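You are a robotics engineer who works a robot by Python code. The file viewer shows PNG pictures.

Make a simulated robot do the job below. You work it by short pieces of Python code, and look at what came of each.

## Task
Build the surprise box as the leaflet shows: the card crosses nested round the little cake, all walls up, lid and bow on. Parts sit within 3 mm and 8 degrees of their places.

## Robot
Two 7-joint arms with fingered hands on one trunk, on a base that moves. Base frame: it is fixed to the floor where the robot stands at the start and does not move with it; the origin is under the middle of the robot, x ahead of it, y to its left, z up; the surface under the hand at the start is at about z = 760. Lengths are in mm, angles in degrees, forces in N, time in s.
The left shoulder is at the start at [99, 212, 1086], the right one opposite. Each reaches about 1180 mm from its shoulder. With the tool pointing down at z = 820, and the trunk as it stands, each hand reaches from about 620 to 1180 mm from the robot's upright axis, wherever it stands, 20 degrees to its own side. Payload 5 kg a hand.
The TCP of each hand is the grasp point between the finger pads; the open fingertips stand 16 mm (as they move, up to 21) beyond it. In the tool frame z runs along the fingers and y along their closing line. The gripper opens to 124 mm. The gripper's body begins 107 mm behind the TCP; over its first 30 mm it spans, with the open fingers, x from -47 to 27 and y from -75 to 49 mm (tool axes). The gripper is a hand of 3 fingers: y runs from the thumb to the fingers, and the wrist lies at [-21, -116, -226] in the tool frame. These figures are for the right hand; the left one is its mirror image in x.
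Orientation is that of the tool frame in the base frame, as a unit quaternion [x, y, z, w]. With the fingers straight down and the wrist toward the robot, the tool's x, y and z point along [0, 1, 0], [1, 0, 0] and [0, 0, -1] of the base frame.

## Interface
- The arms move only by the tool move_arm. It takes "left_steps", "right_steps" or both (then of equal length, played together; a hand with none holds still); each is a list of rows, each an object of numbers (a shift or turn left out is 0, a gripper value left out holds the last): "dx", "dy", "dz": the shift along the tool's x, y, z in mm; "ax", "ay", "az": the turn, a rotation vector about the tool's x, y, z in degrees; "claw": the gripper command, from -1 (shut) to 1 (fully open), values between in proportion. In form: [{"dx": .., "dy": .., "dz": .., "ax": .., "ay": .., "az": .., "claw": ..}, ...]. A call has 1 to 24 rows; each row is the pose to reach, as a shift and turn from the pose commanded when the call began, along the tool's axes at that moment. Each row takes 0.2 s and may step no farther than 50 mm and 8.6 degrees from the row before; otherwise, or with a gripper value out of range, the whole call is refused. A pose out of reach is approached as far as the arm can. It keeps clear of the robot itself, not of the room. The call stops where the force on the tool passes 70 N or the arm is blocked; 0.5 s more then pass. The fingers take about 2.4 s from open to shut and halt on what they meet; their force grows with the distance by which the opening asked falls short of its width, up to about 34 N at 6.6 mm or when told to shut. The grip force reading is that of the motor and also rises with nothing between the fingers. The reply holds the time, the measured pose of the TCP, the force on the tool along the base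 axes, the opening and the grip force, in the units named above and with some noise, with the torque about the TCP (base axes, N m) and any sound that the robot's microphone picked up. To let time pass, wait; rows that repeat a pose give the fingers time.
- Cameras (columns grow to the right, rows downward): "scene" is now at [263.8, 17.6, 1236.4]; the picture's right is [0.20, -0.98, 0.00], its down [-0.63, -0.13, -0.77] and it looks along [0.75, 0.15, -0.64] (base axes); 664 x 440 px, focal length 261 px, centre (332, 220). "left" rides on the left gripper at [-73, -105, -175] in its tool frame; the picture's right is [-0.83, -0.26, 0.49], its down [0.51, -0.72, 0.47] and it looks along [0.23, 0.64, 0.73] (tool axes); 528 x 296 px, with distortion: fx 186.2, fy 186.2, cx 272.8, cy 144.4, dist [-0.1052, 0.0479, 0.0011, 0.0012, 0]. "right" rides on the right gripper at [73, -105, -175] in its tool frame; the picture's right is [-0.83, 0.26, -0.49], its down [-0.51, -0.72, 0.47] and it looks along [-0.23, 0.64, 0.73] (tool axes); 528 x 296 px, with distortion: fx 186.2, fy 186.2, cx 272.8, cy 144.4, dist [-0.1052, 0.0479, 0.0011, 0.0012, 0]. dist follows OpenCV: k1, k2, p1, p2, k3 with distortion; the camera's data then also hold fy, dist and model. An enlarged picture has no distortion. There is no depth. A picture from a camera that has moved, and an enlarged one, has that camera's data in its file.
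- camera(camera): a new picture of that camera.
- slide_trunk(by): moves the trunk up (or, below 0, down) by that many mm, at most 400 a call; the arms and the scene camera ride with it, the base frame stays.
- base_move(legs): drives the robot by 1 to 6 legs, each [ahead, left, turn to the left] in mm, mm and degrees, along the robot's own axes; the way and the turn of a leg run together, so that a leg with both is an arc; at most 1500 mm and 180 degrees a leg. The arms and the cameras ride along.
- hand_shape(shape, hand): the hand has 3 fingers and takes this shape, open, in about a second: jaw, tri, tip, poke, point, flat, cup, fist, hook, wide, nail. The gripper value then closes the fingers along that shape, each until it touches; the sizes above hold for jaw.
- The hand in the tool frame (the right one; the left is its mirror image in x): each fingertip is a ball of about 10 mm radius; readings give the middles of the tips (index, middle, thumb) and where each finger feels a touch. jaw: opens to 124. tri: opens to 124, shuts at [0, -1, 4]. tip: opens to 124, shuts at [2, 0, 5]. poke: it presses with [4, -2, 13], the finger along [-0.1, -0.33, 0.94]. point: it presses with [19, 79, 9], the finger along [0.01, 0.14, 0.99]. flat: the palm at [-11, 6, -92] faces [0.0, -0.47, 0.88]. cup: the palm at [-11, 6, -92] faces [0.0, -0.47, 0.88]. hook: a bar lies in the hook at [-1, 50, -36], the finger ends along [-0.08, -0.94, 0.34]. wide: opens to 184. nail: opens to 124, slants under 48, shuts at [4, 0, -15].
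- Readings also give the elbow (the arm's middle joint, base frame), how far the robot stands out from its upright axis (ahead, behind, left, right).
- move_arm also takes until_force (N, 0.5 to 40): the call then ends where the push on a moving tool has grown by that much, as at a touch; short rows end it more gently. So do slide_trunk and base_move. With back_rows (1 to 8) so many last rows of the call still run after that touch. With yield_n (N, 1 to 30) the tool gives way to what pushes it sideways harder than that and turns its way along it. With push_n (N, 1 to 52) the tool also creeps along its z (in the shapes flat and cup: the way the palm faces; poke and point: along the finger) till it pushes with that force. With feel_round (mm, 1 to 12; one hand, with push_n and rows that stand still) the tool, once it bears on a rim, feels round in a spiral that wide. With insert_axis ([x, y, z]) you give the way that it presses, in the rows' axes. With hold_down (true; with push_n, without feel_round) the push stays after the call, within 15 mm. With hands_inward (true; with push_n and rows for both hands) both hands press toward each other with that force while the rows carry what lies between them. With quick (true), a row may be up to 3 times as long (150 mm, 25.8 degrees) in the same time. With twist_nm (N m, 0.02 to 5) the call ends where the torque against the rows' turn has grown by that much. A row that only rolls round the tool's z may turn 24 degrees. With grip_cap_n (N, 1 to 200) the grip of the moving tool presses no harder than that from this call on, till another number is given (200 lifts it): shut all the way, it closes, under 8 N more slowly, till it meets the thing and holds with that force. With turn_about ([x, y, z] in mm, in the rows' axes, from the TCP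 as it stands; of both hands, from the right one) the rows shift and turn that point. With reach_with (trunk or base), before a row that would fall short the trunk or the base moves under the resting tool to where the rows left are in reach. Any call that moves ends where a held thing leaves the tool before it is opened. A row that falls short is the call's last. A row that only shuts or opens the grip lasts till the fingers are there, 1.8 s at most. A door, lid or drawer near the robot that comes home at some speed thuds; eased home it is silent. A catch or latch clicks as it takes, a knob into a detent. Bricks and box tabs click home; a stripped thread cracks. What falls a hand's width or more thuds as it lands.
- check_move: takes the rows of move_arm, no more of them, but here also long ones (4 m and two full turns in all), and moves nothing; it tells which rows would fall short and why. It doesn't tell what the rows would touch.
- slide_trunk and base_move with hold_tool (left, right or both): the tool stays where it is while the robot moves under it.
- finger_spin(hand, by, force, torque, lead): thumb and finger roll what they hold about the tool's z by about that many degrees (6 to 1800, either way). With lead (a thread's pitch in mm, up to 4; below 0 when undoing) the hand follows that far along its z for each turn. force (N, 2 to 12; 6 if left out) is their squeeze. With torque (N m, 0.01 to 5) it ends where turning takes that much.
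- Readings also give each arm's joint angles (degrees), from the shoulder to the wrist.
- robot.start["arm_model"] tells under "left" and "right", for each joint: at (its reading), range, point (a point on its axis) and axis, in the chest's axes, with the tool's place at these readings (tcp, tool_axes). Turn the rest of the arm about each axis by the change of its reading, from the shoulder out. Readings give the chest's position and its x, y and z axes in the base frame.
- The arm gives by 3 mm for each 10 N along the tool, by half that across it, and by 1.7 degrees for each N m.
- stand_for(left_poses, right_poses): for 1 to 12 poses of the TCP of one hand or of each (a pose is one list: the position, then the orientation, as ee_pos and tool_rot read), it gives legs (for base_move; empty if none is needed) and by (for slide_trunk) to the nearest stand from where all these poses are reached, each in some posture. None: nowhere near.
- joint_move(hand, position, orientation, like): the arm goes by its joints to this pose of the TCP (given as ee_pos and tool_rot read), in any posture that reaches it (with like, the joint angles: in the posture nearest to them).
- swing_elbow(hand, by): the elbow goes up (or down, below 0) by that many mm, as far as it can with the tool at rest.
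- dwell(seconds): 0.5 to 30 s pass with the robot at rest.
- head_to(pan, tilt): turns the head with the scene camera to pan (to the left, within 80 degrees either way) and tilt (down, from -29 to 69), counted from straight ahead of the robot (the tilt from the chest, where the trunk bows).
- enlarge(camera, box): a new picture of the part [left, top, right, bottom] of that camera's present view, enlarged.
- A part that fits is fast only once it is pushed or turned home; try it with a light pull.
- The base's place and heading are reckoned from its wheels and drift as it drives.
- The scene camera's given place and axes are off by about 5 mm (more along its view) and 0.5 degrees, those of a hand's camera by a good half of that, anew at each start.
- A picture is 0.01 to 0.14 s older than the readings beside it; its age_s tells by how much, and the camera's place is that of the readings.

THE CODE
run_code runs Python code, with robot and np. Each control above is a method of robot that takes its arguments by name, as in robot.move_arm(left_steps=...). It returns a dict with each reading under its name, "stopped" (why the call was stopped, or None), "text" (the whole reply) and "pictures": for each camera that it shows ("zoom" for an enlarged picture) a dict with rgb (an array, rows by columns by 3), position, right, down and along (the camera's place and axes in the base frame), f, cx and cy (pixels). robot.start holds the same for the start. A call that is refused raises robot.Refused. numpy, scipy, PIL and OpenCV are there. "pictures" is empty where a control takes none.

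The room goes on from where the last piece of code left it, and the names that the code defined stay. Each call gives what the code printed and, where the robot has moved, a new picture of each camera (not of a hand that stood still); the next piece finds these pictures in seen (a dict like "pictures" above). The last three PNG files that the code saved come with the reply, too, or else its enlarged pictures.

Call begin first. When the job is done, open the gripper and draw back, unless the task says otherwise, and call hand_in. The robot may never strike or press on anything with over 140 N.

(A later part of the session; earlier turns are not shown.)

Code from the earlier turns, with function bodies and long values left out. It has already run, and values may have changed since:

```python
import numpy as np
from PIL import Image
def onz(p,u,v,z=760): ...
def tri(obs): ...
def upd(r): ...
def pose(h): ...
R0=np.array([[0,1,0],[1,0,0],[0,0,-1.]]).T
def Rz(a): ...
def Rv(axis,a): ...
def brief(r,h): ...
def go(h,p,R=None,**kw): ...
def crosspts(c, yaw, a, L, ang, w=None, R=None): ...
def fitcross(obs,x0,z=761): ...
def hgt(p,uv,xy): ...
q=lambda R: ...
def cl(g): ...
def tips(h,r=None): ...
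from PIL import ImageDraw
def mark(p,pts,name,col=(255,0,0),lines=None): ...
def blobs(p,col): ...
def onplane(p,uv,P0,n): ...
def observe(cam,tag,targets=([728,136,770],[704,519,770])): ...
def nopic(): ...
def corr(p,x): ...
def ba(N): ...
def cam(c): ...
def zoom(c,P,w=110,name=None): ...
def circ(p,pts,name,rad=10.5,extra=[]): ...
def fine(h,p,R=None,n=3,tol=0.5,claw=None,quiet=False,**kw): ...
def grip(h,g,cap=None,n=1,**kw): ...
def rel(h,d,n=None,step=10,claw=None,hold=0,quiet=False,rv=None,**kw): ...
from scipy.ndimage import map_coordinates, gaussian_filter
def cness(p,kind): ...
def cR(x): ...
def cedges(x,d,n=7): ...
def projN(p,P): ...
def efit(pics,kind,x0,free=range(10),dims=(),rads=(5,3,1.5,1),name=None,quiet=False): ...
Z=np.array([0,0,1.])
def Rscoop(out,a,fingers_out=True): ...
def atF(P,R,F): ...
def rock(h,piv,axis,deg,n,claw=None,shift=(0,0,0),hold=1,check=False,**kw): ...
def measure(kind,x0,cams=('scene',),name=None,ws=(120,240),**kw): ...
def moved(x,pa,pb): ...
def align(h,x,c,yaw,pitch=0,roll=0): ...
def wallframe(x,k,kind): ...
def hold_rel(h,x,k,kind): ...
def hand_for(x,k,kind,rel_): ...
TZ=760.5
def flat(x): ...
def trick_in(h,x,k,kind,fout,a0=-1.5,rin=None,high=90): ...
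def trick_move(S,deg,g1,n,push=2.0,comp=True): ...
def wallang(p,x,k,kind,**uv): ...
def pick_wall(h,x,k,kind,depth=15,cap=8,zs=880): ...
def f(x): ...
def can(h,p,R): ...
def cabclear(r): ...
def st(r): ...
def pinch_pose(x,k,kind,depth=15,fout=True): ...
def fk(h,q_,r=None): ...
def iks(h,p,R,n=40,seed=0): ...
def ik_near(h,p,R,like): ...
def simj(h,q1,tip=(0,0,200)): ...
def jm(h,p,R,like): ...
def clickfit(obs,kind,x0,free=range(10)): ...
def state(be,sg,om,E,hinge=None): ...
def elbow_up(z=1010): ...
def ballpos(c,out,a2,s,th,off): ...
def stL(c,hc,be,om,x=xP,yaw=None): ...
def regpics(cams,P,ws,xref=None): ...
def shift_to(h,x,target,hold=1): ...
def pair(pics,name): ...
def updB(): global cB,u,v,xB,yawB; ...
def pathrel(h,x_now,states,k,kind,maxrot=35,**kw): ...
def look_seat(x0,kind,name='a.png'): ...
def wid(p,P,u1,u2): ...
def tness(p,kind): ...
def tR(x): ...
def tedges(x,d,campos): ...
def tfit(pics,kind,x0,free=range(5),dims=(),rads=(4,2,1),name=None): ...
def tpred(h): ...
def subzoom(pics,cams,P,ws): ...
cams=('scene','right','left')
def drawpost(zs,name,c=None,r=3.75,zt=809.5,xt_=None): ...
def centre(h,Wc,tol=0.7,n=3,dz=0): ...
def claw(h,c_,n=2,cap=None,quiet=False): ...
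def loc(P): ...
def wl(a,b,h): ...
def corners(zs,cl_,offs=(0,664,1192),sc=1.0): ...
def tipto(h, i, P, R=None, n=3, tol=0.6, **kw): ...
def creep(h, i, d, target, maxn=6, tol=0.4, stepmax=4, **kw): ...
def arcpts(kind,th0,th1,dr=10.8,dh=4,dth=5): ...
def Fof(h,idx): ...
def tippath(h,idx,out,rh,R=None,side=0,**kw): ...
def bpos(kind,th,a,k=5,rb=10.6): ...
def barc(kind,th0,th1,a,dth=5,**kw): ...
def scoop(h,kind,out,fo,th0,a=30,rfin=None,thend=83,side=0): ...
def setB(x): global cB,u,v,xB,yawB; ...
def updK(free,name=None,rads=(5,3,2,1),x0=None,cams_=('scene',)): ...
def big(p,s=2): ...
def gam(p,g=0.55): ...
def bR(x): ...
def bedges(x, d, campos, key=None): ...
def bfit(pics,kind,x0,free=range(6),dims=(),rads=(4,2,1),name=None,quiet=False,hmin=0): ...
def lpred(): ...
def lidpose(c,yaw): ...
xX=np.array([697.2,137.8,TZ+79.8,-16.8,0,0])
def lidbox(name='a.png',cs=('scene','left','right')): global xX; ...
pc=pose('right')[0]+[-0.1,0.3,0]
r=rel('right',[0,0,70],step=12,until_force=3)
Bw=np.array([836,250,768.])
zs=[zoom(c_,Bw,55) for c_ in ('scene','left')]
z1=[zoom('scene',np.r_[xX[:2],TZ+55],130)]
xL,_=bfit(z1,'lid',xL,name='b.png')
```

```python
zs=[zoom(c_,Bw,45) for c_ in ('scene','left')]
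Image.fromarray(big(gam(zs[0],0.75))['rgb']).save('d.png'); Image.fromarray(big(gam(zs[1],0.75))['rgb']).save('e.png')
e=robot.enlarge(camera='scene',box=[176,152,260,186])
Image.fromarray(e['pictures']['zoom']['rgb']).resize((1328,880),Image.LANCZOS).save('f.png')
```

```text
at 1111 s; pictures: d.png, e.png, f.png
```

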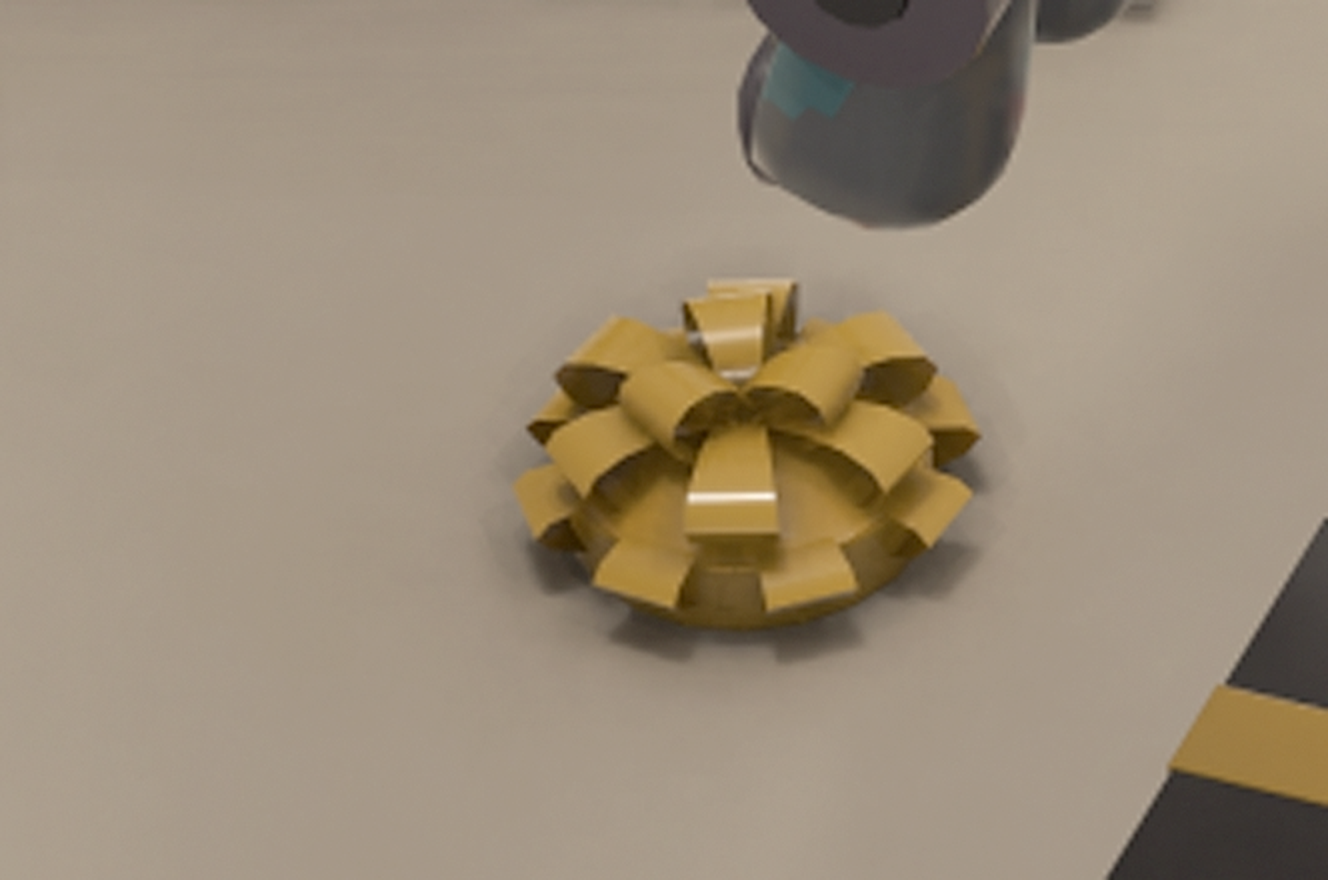

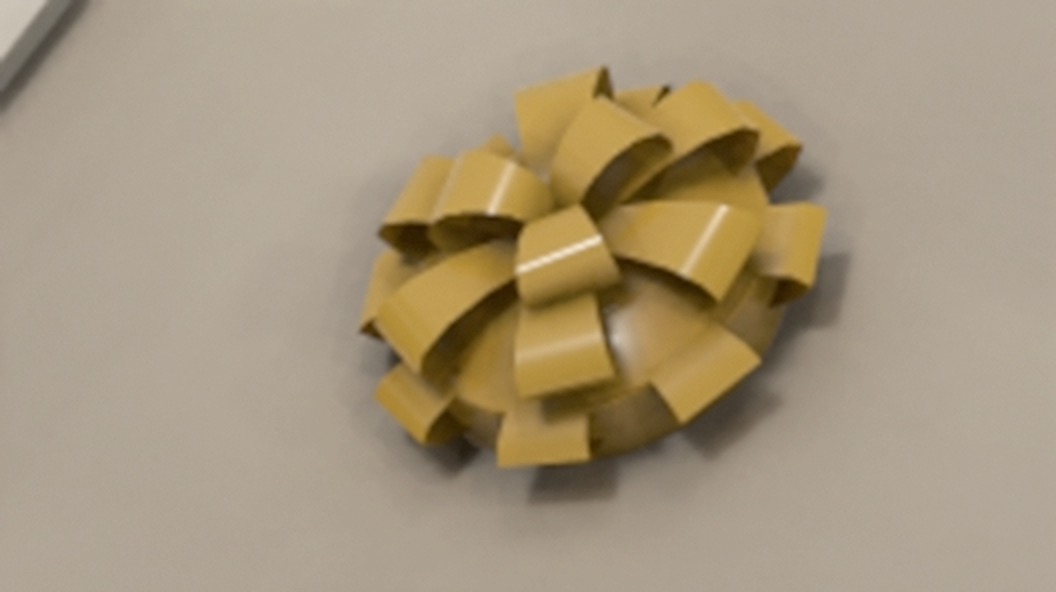

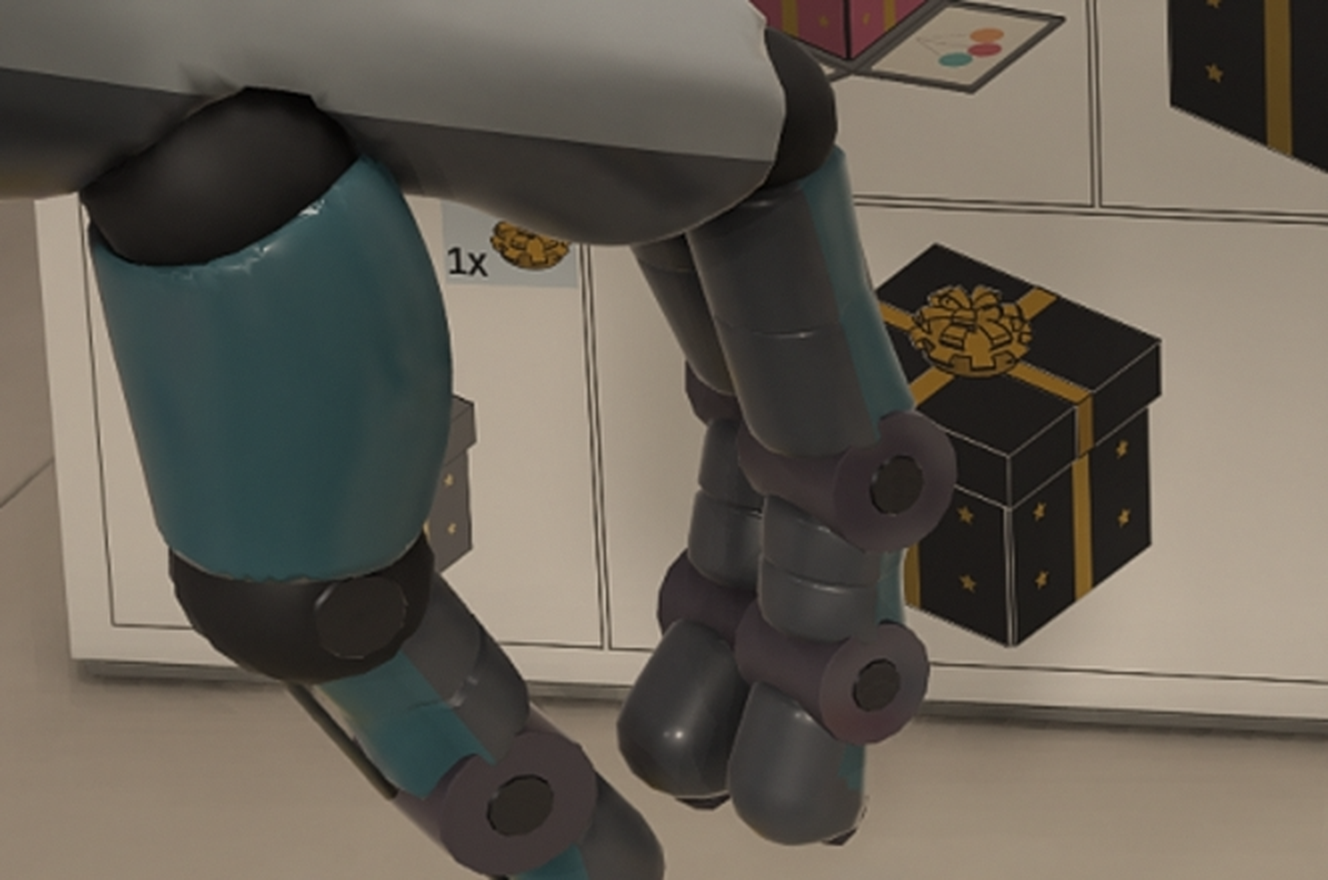

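```python
X,e=tri([(zs[0],740/2,392/2),(zs[1],566/2,207/2)]); print('top centre',X,e)
n_=onz(zs[0],742/2,630/2,TZ); print('near bottom',n_)
for hh in (6,8,10):
    a=onz(zs[0],567/2,500/2,TZ+hh); b=onz(zs[0],920/2,490/2,TZ+hh); print(hh,(a+b)/2,np.linalg.norm(a-b), onz(zs[0],735/2,568/2,TZ+hh))
for a,b in [(640,453),(780,325),(470,447)]: print(onz(zs[1],a/2,b/2,TZ))
e=robot.enlarge(camera='scene',box=[268,160,306,186])
zf=e['pictures']['zoom']
Image.fromarray(gam(zf,0.8)['rgb']).resize((1328,880),Image.LANCZOS).save('f.png')
```

```text
top centre [833.8 242.  773.9] [0.6, 0.6]
near bottom [815.7 240.2 760.5]
6 [828.4 241.3 766.5] 33.35169973615652 [817.6 240.6 766.5]
8 [826.  240.8 768.5] 33.206790940853494 [815.3 240.1 768.5]
10 [823.6 240.3 770.5] 33.06188214555046 [812.9 239.7 770.5]
[819.8 257.2 760.5]
[815.2 240.7 760.5]
[836.2 261.9 760.5]
at 1111 s; pictures: f.png
```

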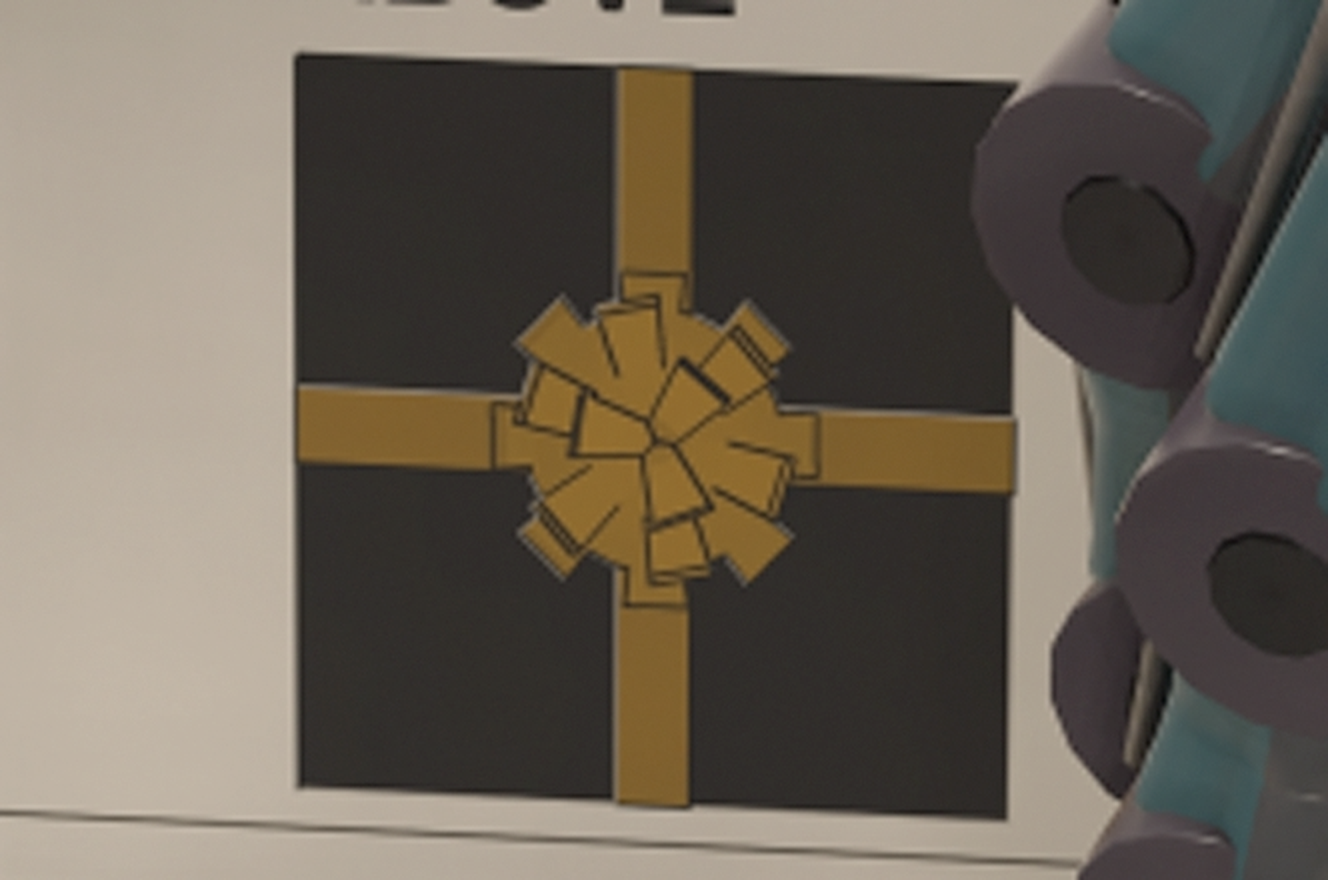

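```python
Bw=np.array([832.5,243.0,TZ])
RB=Rz(50)@R0
r=rel('right',[0,0,10],step=10,quiet=True)
r=go('left',np.array([765,460,880.]),Rz(-30)@R0)
print(can('right',Bw+[0,0,16],RB))
r=go('right',Bw+[30,10,150],RB); st(r)
def ortho(p,c,hw=30,n=600):
    g=np.linspace(-hw,hw,n); Xg,Yg=np.meshgrid(g,-g)   # right = -y, up = +x
    P=np.stack([c[0]+Yg.ravel(),c[1]-Xg.ravel(),np.full(n*n,c[2])],1); uv=projN(p,P)
    return np.stack([map_coordinates(p['rgb'][...,k].astype(float),[uv[:,1],uv[:,0]],order=1) for k in range(3)],1).reshape(n,n,3).astype(np.uint8)
zs=[zoom(c_,Bw+[0,0,8],60) for c_ in cams]
pair(zs,'a.png')
Image.fromarray(np.hstack([ortho(gam(zs[1],0.75),Bw+[0,0,hh]) for hh in (5,12,17)])).save('g.png')
print(zs[1]['position'])
```

```text
left t 1112.6 pos [765.  459.9 881.8] z [0.0, 0.0, -1.0] y [0.867, -0.498, 0.0] F [0.1, 0.0, -0.9] gap 10.4 grip 0.1 stop: None
every row is in reach
right t 1114.8 pos [864.3 256.1 912.5] z [-0.002, 0.001, -1.0] y [0.636, 0.771, -0.001] F [0.1, 0.5, -0.5] gap 114.3 grip 0.0 stop: None
None [554.4, -209.8, 1175.5] 635 [138.9, 18.7, -102.1, 80.6, 95.6, -47.9, 12.6]
[ 752.6  225.  1078. ]
at 1115 s; pictures: scene, right, left, a.png, g.png
```

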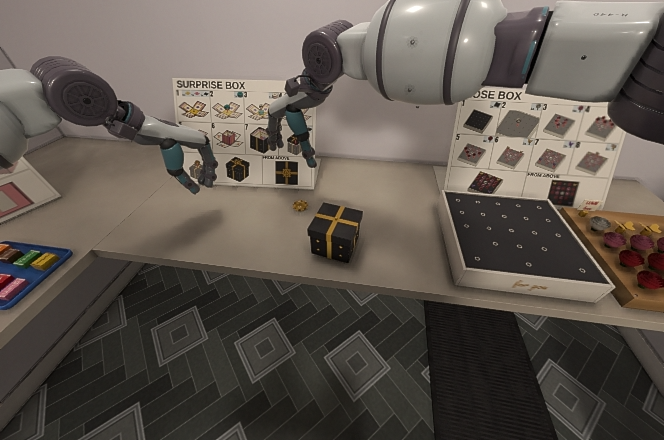

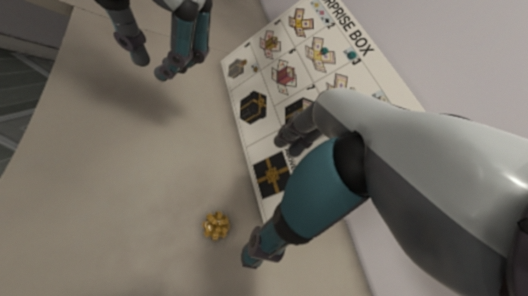

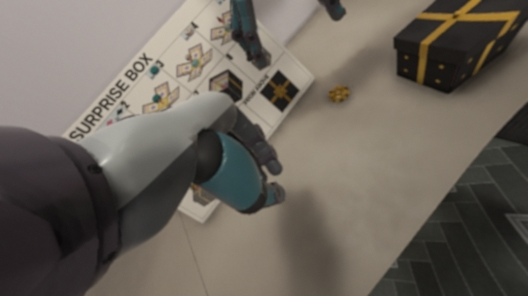

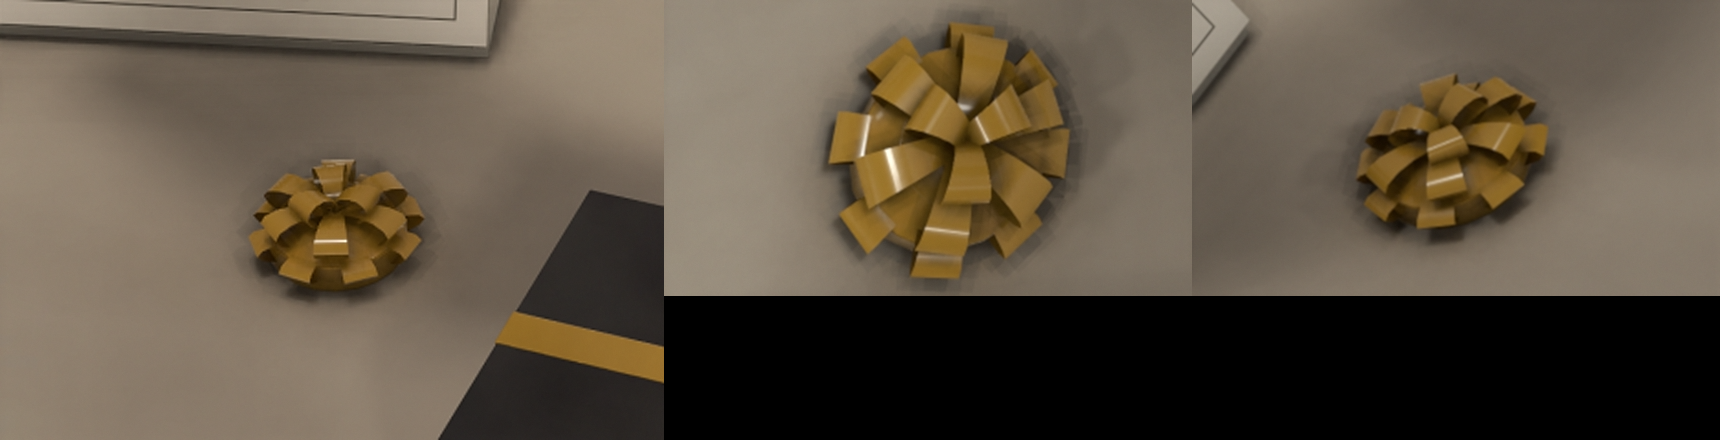

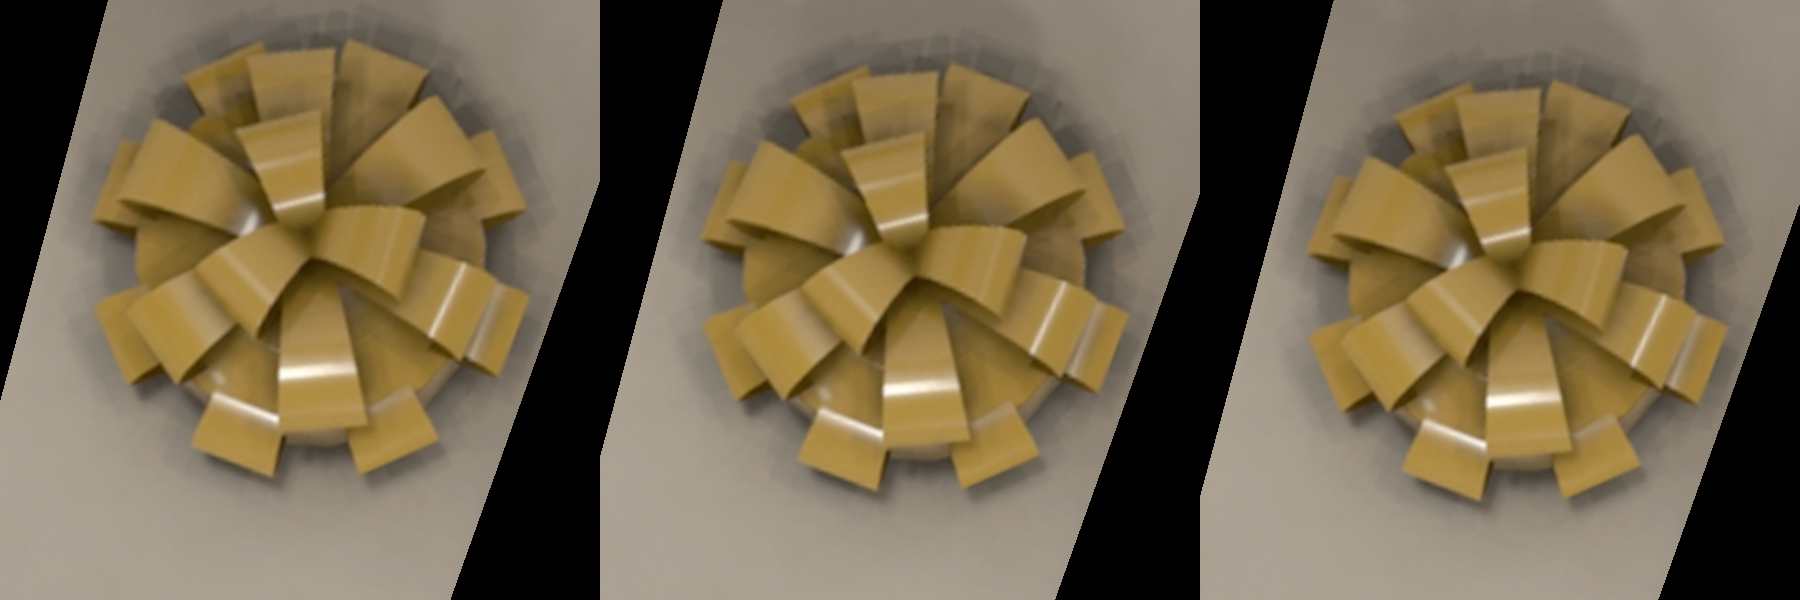

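```python
Bw=np.array([834.8,242.2,TZ])
RB=Rz(25)@R0
yv=RB[:,1]; RB=Rv(np.cross(yv,Z),2.0)@RB
print(RB[:,1], can('right',Bw+[0,0,60],RB), can('right',Bw+[0,0,16],RB))
r=go('right',Bw+[0,0,130],RB); st(r)
r=upd(robot.hand_shape(shape='tip',hand='right'))
r=grip('right',52,n=8)
r=fine('right',Bw+[0,0,42],RB,until_force=None) if False else fine('right',Bw+[0,0,42],RB); st(r)
centre('right',Bw)
zs=[zoom(c_,Bw+[0,0,8],90) for c_ in cams]
pair(zs,'a.png')
Image.fromarray(np.hstack([ortho(gam(z_,0.75),Bw+[0,0,6]) for z_ in zs])).save('g.png')
```

```text
[0.9 0.4 0. ] every row is in reach every row is in reach
right t 1116.6 pos [834.1 240.1 889.4] z [0.035, 0.021, -0.999] y [0.909, 0.414, 0.04] F [0.0, -0.3, -0.1] gap 114.3 grip 0.1 stop: None
None [542.9, -216.1, 1214.9] 627 [144.5, 19.8, -110.5, 94.2, 71.7, -50.5, 61.2]
right t 1120.6 pos [834.1 240.2 889.6] z [0.035, 0.021, -0.999] y [0.909, 0.414, 0.04] F [-0.7, 0.1, 0.4] gap 51.2 grip 0.2 stop: None
right t 1124.0 pos [835.1 243.  803.4] z [0.032, 0.01, -0.999] y [0.905, 0.423, 0.034] F [-0.6, 0.7, 0.0] gap 51.2 grip 0.1 stop: None
None [555.8, -210.9, 1166.4] 634 [138.2, 18.5, -113.1, 93.2, 63.5, -47.6, 65.3]
mid [834.9 242.8 798.6] [867.3 258.1 799.9] [802.5 227.4 797.4]
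at 1124 s; pictures: scene, right, a.png, g.png
```

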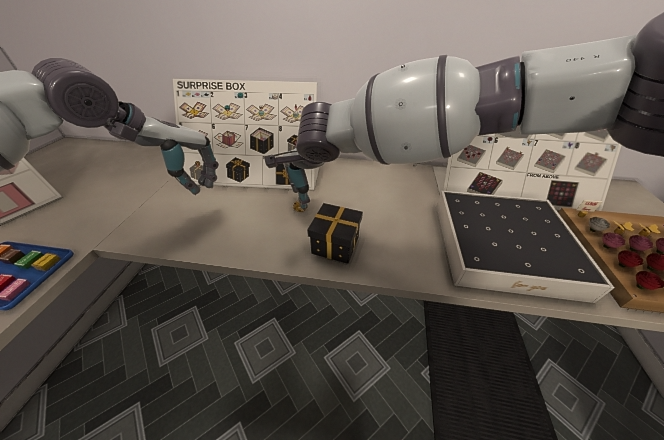

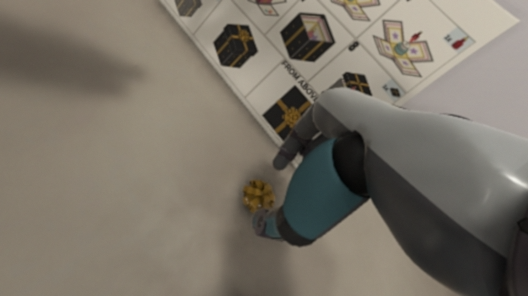

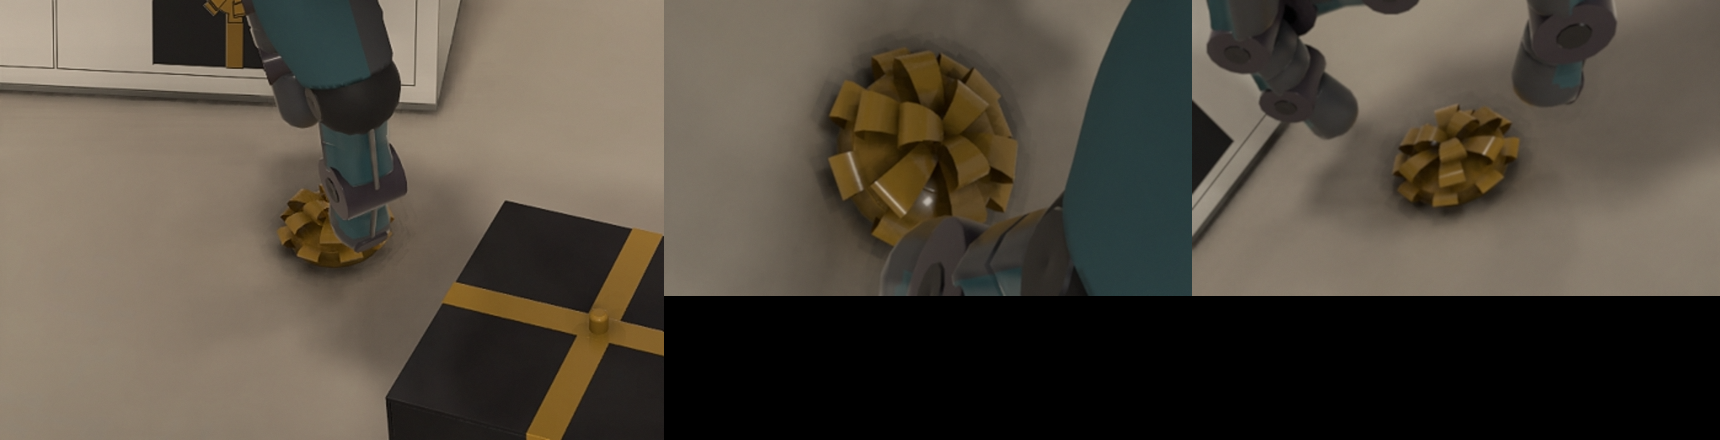

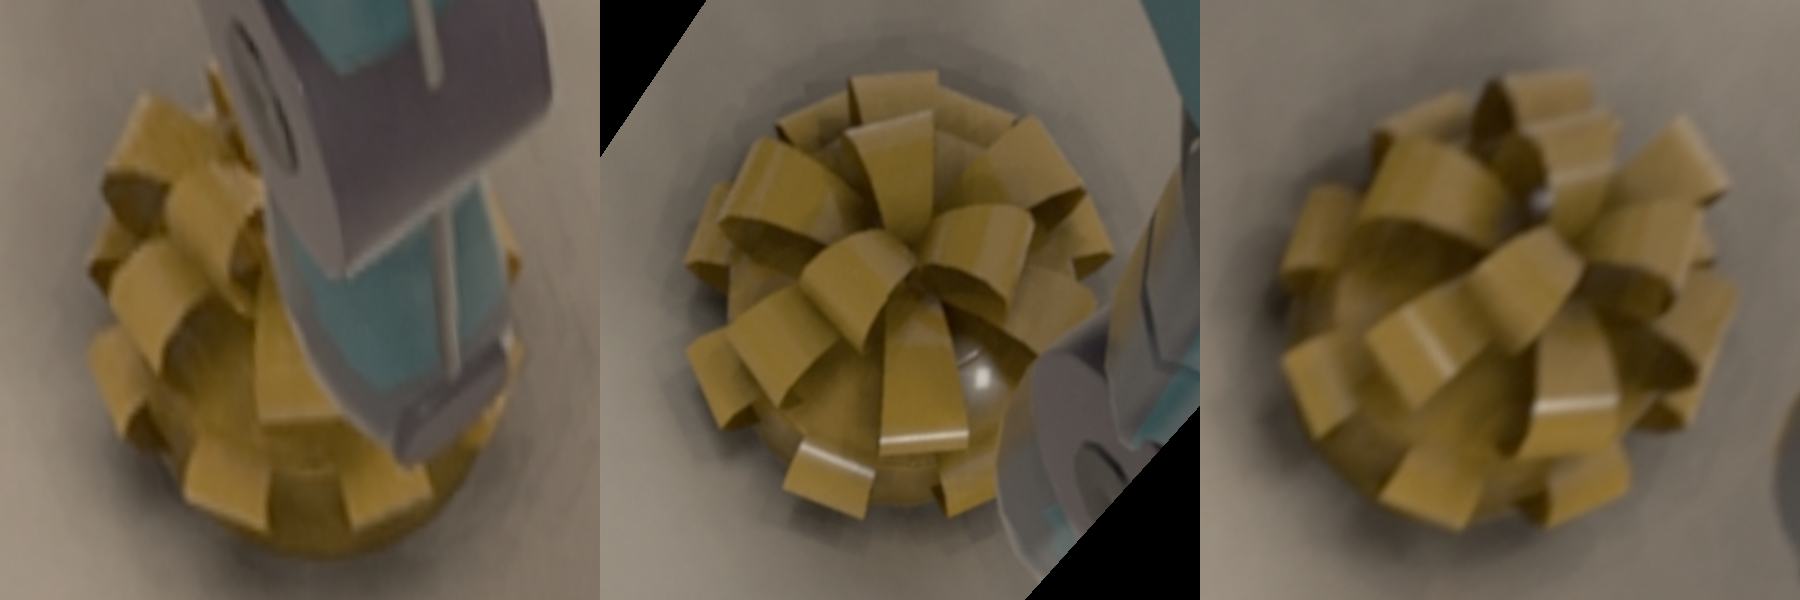

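```python
Bw=np.array([834.4,242.0,TZ])
p,R=pose('right'); yv=R[:,1]; ax=np.cross(yv,Z); ax/=np.linalg.norm(ax)
r=rel('right',[0,0,-15],step=5,rv=-1.1*ax,until_force=1.5)
centre('right',Bw)
r=rel('right',[0,0,-15],step=1.5,until_force=1.2)
centre('right',Bw,tol=1.0)
r=grip('right',-10,cap=3.5,n=3)
print(tips('right')-Bw)
zs=[zoom(c_,Bw+[0,0,8],80) for c_ in cams]
pair(zs,'a.png')
```

```text
right t 1125.1 pos [835.4 242.2 788.6] z [0.014, 0.008, -1.0] y [0.906, 0.423, 0.016] F [0.3, 0.5, -0.2] gap 51.2 grip 0.1 stop: None
mid [835.3 241.3 784.9] [867.7 256.6 785.6] [802.9 225.9 784.3]
right t 1130.1 pos [833.9 241.5 776.4] z [0.008, 0.002, -1.0] y [0.905, 0.425, 0.008] F [0.2, 0.7, 1.2] gap 51.9 grip 0.0 stop: stopped in row 10 (right hand): the force on the tool changed by as much as was asked; the commanded pose now lies on the row's line, as far along as the tool got
mid [832.2 242.8 770.9] [865.6 258.6 770.9] [798.8 227.  770.9]
right t 1134.3 pos [833.4 243.5 775.8] z [0.006, 0.001, -1.0] y [0.905, 0.425, 0.006] F [-0.7, 0.6, 2.4] gap 34.0 grip 3.6 stop: None
   > right_touch: [[-0.1, 17.4, 6.5], -, [2.6, -25.8, 10.0]]
[[ 21.6  14.8  10.7]
 [  0.3 -11.3  79.4]
 [-27.  -10.7  11.3]]
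at 1134 s; pictures: scene, right, a.png
```

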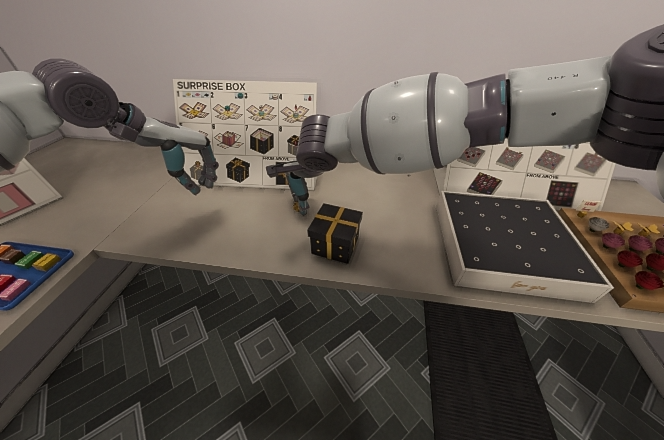

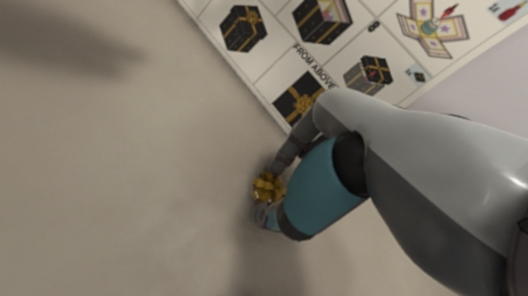

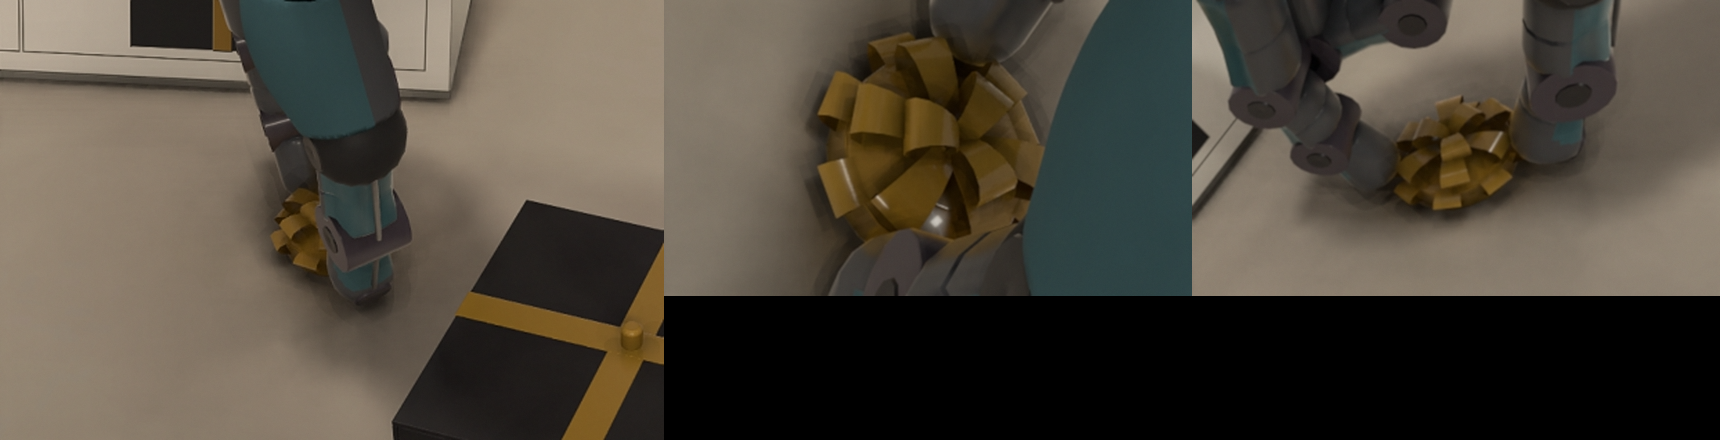

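```python
g0=np.hstack([ortho(gam(z_,0.75),Bw+[0,0,6]) for z_ in zs[1:]])
r=rel('right',[0,0,6],step=2)
print(tips('right')-Bw)
r=upd(robot.dwell(seconds=1.0)); brief(r,'right')
zs=[zoom(c_,Bw+[0,0,12],80) for c_ in cams]
pair(zs,'a.png')
Image.fromarray(np.hstack([g0[:,:600]]+[ortho(gam(z_,0.75),Bw+[0,0,11]) for z_ in zs[1:]])).save('g.png')
```

```text
right t 1135.2 pos [833.6 241.4 780.9] z [0.008, 0.002, -1.0] y [0.905, 0.425, 0.008] F [0.4, -0.1, -1.2] gap 33.4 grip 3.3 stop: None
   > right_touch: [[0.4, 18.8, 7.6], -, [1.2, -18.8, 5.7]]
[[ 21.8  12.7  15.9]
 [  0.8 -13.8  85.5]
 [-26.8 -12.8  16.4]]
right t 1136.2 pos [833.7 241.5 780.9] z [0.008, 0.002, -1.0] y [0.905, 0.425, 0.008] F [-0.1, 0.5, 0.1] gap 33.4 grip 3.2 stop: None
   > right_touch: [[-0.6, 19.2, 7.4], -, [2.2, -19.9, 5.9]]
at 1136 s; pictures: scene, right, a.png, g.png
```

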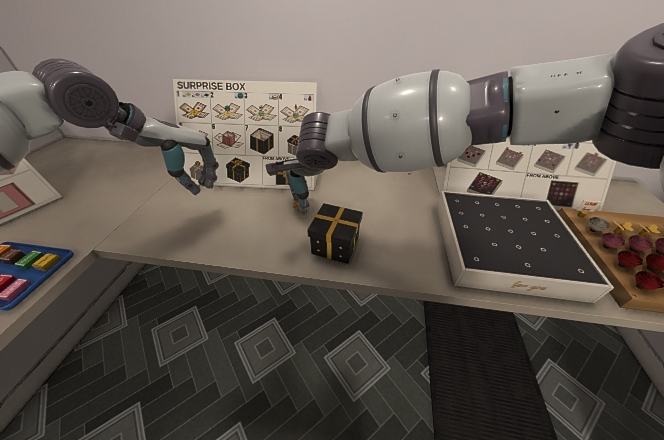

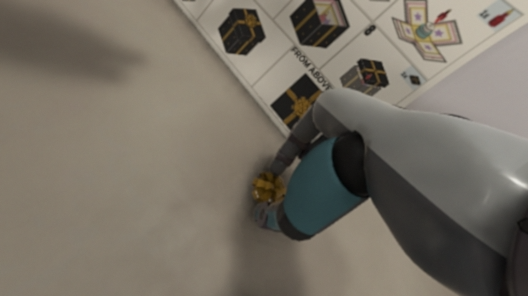

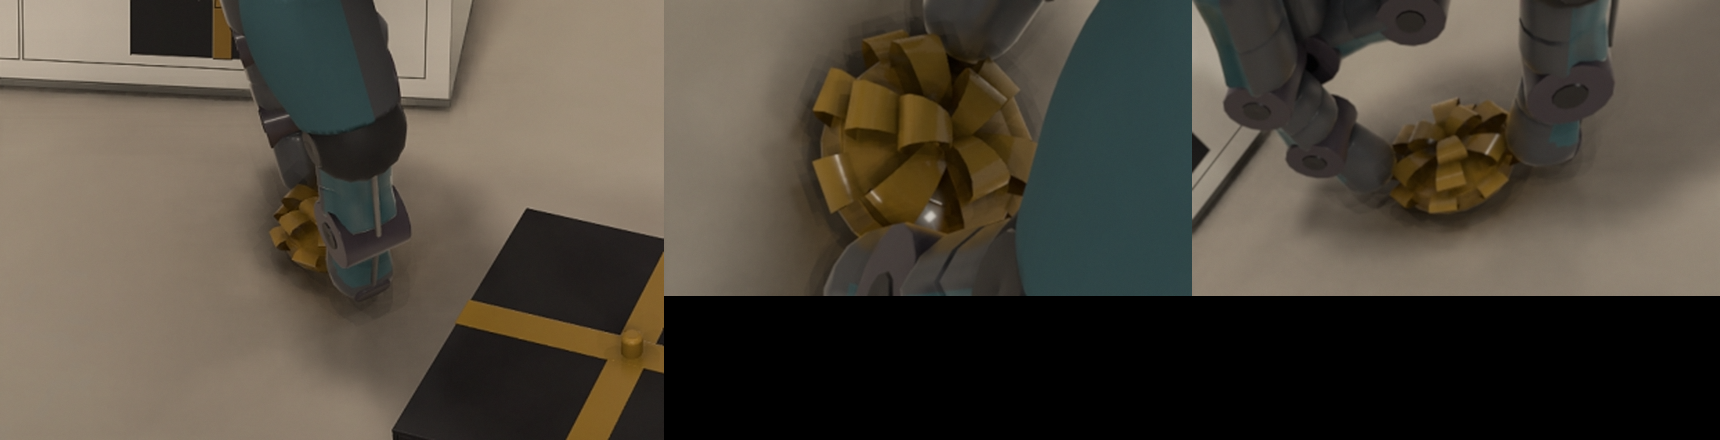

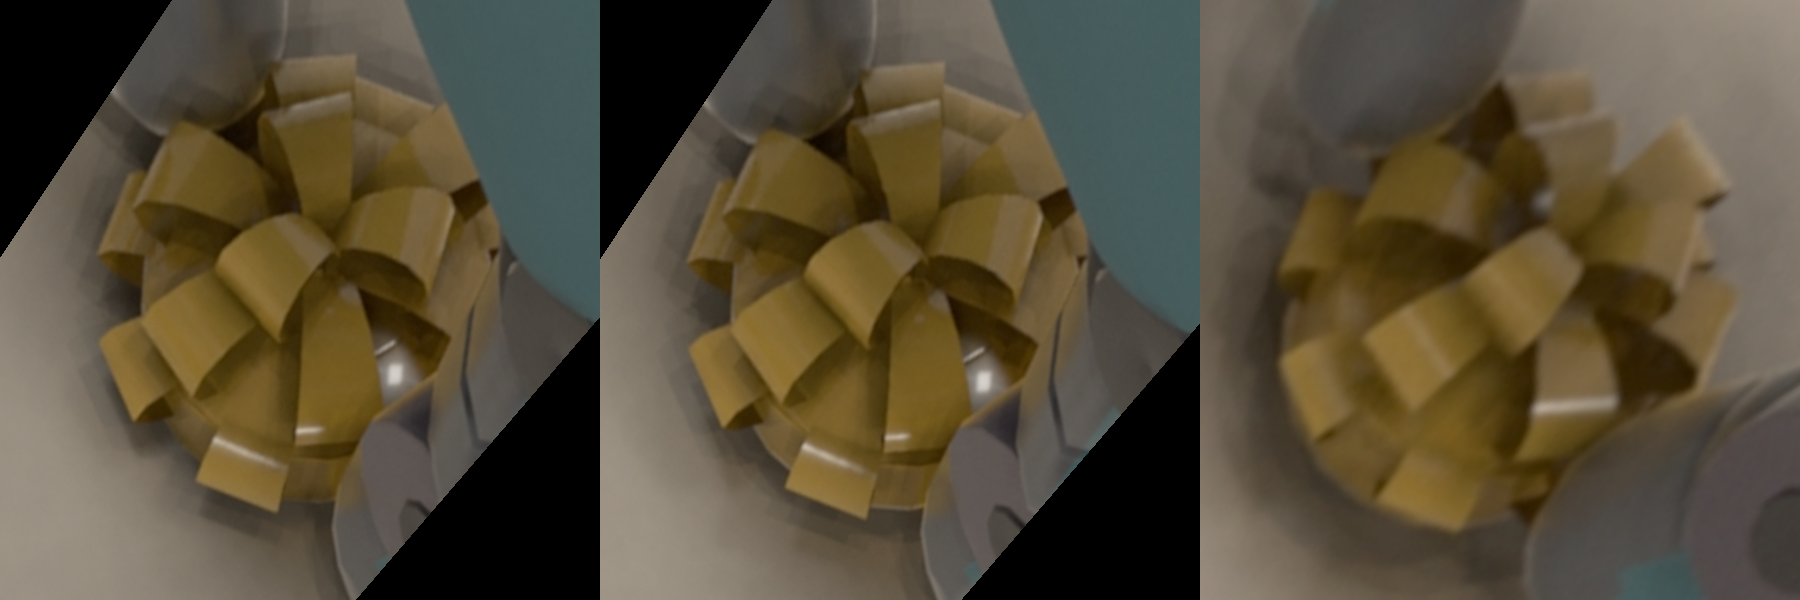

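```python
p,R=pose('right'); toff=R.T@(np.array([833.3,241.9,TZ+5.1])-p); tn=R.T@Z
RB2=Rz(48.7)@R
zr0=zoom('right',p+R@toff+[0,0,6],60)
peg=np.array([696.6,138.1,842.5])
r=rel('right',[0,0,105],step=20,quiet=True)
r=go('right',peg+[0,0,28]-RB2@toff,RB2,step=25,astep=7); st(r)
r=fine('right',peg+[0,0,10]-RB2@toff,RB2,n=2)
def bowlook(name='g.png'):
    global xL
    zs=[zoom(c_,np.r_[xL[:2],xL[2]-5],150) for c_ in cams]
    xL,_=bfit(zs[:1],'lid',np.r_[xL[:2],842.5,xL[3],0,0],free=[0,1,3],rads=(3,2,1))
    out=[zs[0]]
    for z_ in zs[1:]:
        x,_=bfit([z_],'lid',xL,free=[0,1,2],rads=(5,3,2,1),quiet=True); d=xL[:3]-x[:3]; print('  reg',d); out.append(dict(z_,position=z_['position']+d))
    b=tpred('right'); print('bow pred - lid',b[:3]-xL[:3],b[3:])
    zz=subzoom(out,cams,b[:3]+[0,0,5],(65,65,65))
    ims=[]
    for z_ in zz:
        im=Image.fromarray(ortho(gam(z_,0.7),np.r_[xL[:2],b[2]+6])); dr=ImageDraw.Draw(im)
        dr.ellipse([300-218,300-218,300+218,300+218],outline=(0,255,0)); dr.line([290,300,310,300],fill=(0,255,0)); dr.line([300,290,300,310],fill=(0,255,0)); ims.append(np.array(im))
    Image.fromarray(np.hstack(ims)).save(name); pair([gam(z_,0.7) for z_ in zz],'a.png')
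    return zz
zz=bowlook()
```

```text
right t 1140.8 pos [696.9 138.6 881.5] z [0.012, 0.012, -1.0] y [0.281, 0.96, 0.015] F [0.2, 0.2, 0.1] gap 33.7 grip 3.3 stop: None
   > right_touch: [[0.6, 18.4, 6.3], -, [0.6, -19.5, 6.2]]
None [480.4, -371.3, 1158.9] 463 [138.0, 40.2, -102.6, 109.1, 102.3, -45.0, -9.1]
right t 1142.2 pos [695.3 137.2 866.9] z [0.003, 0.01, -1.0] y [0.272, 0.962, 0.01] F [0.5, -1.1, 0.0] gap 33.7 grip 3.8 stop: None
   > right_touch: [[0.2, 18.4, 7.4], -, [1.1, -20.2, 5.5]]
lid top [696.4 138.  842.5] yaw,tilt [-16.9   0.    0. ] n [80] med 0.11 {}
  reg [-2.5 -0.   1. ]
  reg [-1.1 -0.9  1.2]
bow pred - lid [-1.7 -0.8  9.1] [0.1 0. ]
at 1142 s; pictures: scene, right, g.png, a.png
```

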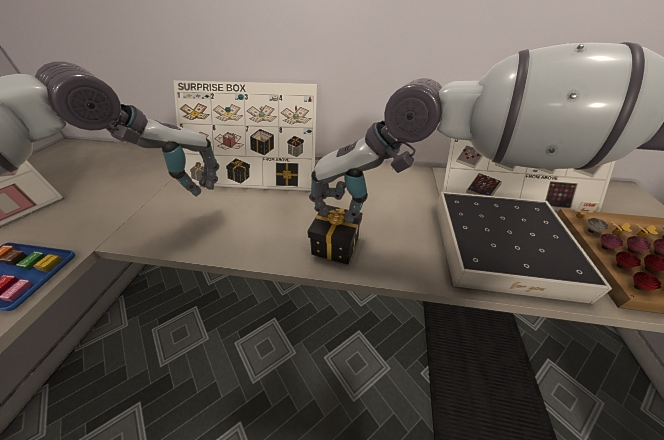

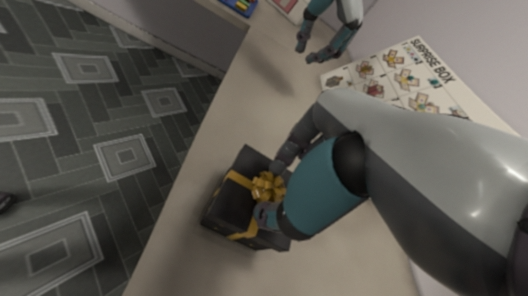

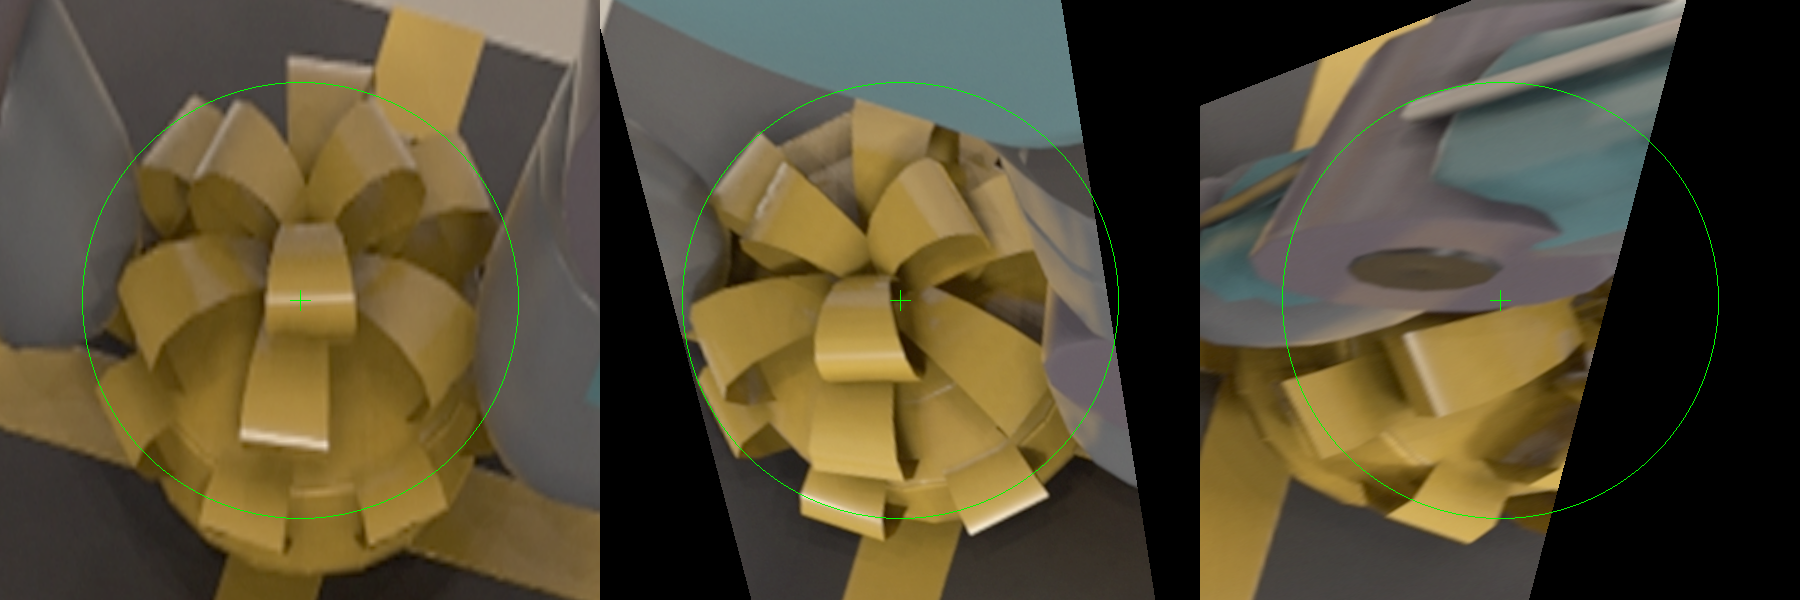

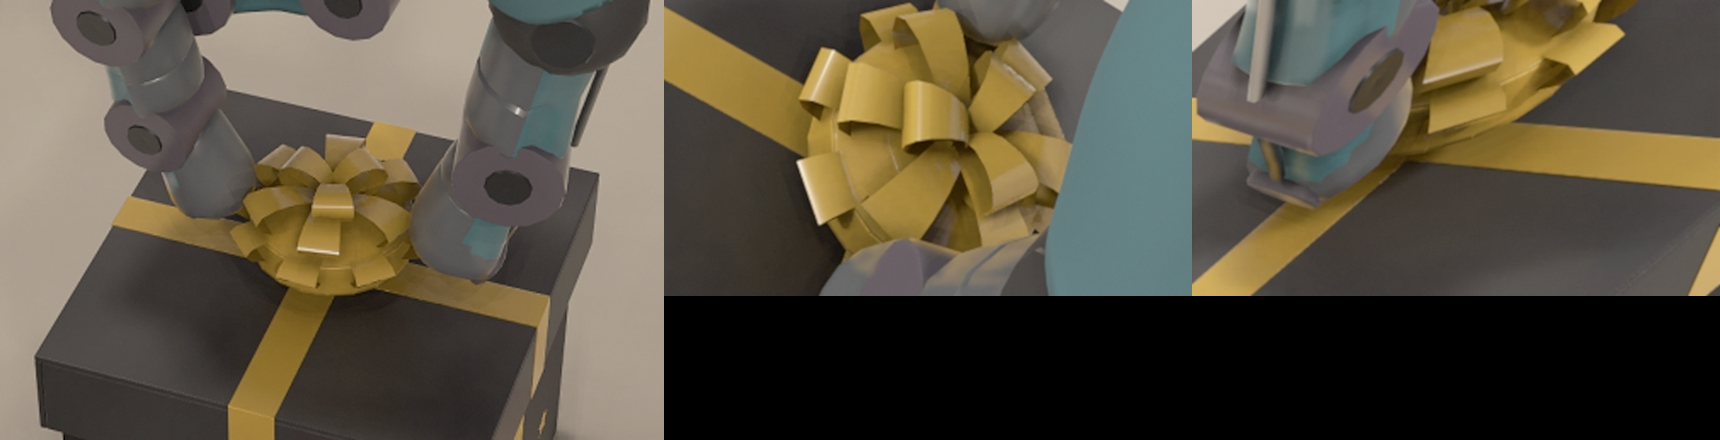

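```python
p0,R=pose('right'); pc=p0+[2.05,0.5,0]
for i in range(3):
    p,_=pose('right'); e=pc-p; e[2]=(p0[2]-0.6-p[2]) if i==0 else 0
    if np.linalg.norm(e[:2])<0.45: break
    r=rel('right',e*0.85,n=1,hold=1)
p,_=pose('right'); e=pc-p; e[2]=0
r=rel('right',e*0.7+[0,0,-5],step=1,until_force=1.2)
print(pose('right')[0]-pc)
zz=bowlook()
```

```text
right t 1142.8 pos [697.1 138.9 866.1] z [0.003, 0.01, -1.0] y [0.272, 0.962, 0.01] F [-0.5, -0.3, 0.8] gap 33.7 grip 4.0 stop: None
   > right_touch: [[-0.2, 18.9, 6.7], -, [1.3, -19.8, 5.2]]
right t 1143.2 pos [695.7 139.2 867.3] z [0.003, 0.01, -1.0] y [0.272, 0.962, 0.01] F [-1.1, -0.1, -1.5] gap 33.7 grip 3.4 stop: None
   > right_touch: [[0.4, 19.0, 7.5], -, [-0.2, -19.5, 6.1]]
right t 1143.8 pos [699.  136.7 867.5] z [0.003, 0.01, -1.0] y [0.272, 0.962, 0.01] F [0.0, -0.2, 0.0] gap 33.7 grip 3.7 stop: None
   > right_touch: [[-0.1, 19.1, 7.1], -, [1.0, -20.3, 5.5]]
right t 1145.3 pos [697.1 136.8 864. ] z [0.003, 0.01, -1.0] y [0.272, 0.962, 0.01] F [0.5, -0.6, 1.3] gap 33.7 grip 3.1 stop: stopped in row 5 (right hand): the force on the tool changed by as much as was asked; the commanded pose now lies on the row's line, as far along as the tool got
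   > right_touch: [[0.5, 18.9, 6.9], -, [1.1, -20.6, 6.5]]
[-0.2 -0.9 -2.9]
lid top [696.3 138.1 842.5] yaw,tilt [-16.8   0.    0. ] n [85] med 0.12 {}
  reg [-2.4  0.  -0.1]
  reg [-1.2 -1.   1. ]
bow pred - lid [ 0.2 -1.3  6.2] [0.1 0. ]
at 1145 s; pictures: scene, g.png, a.png
```

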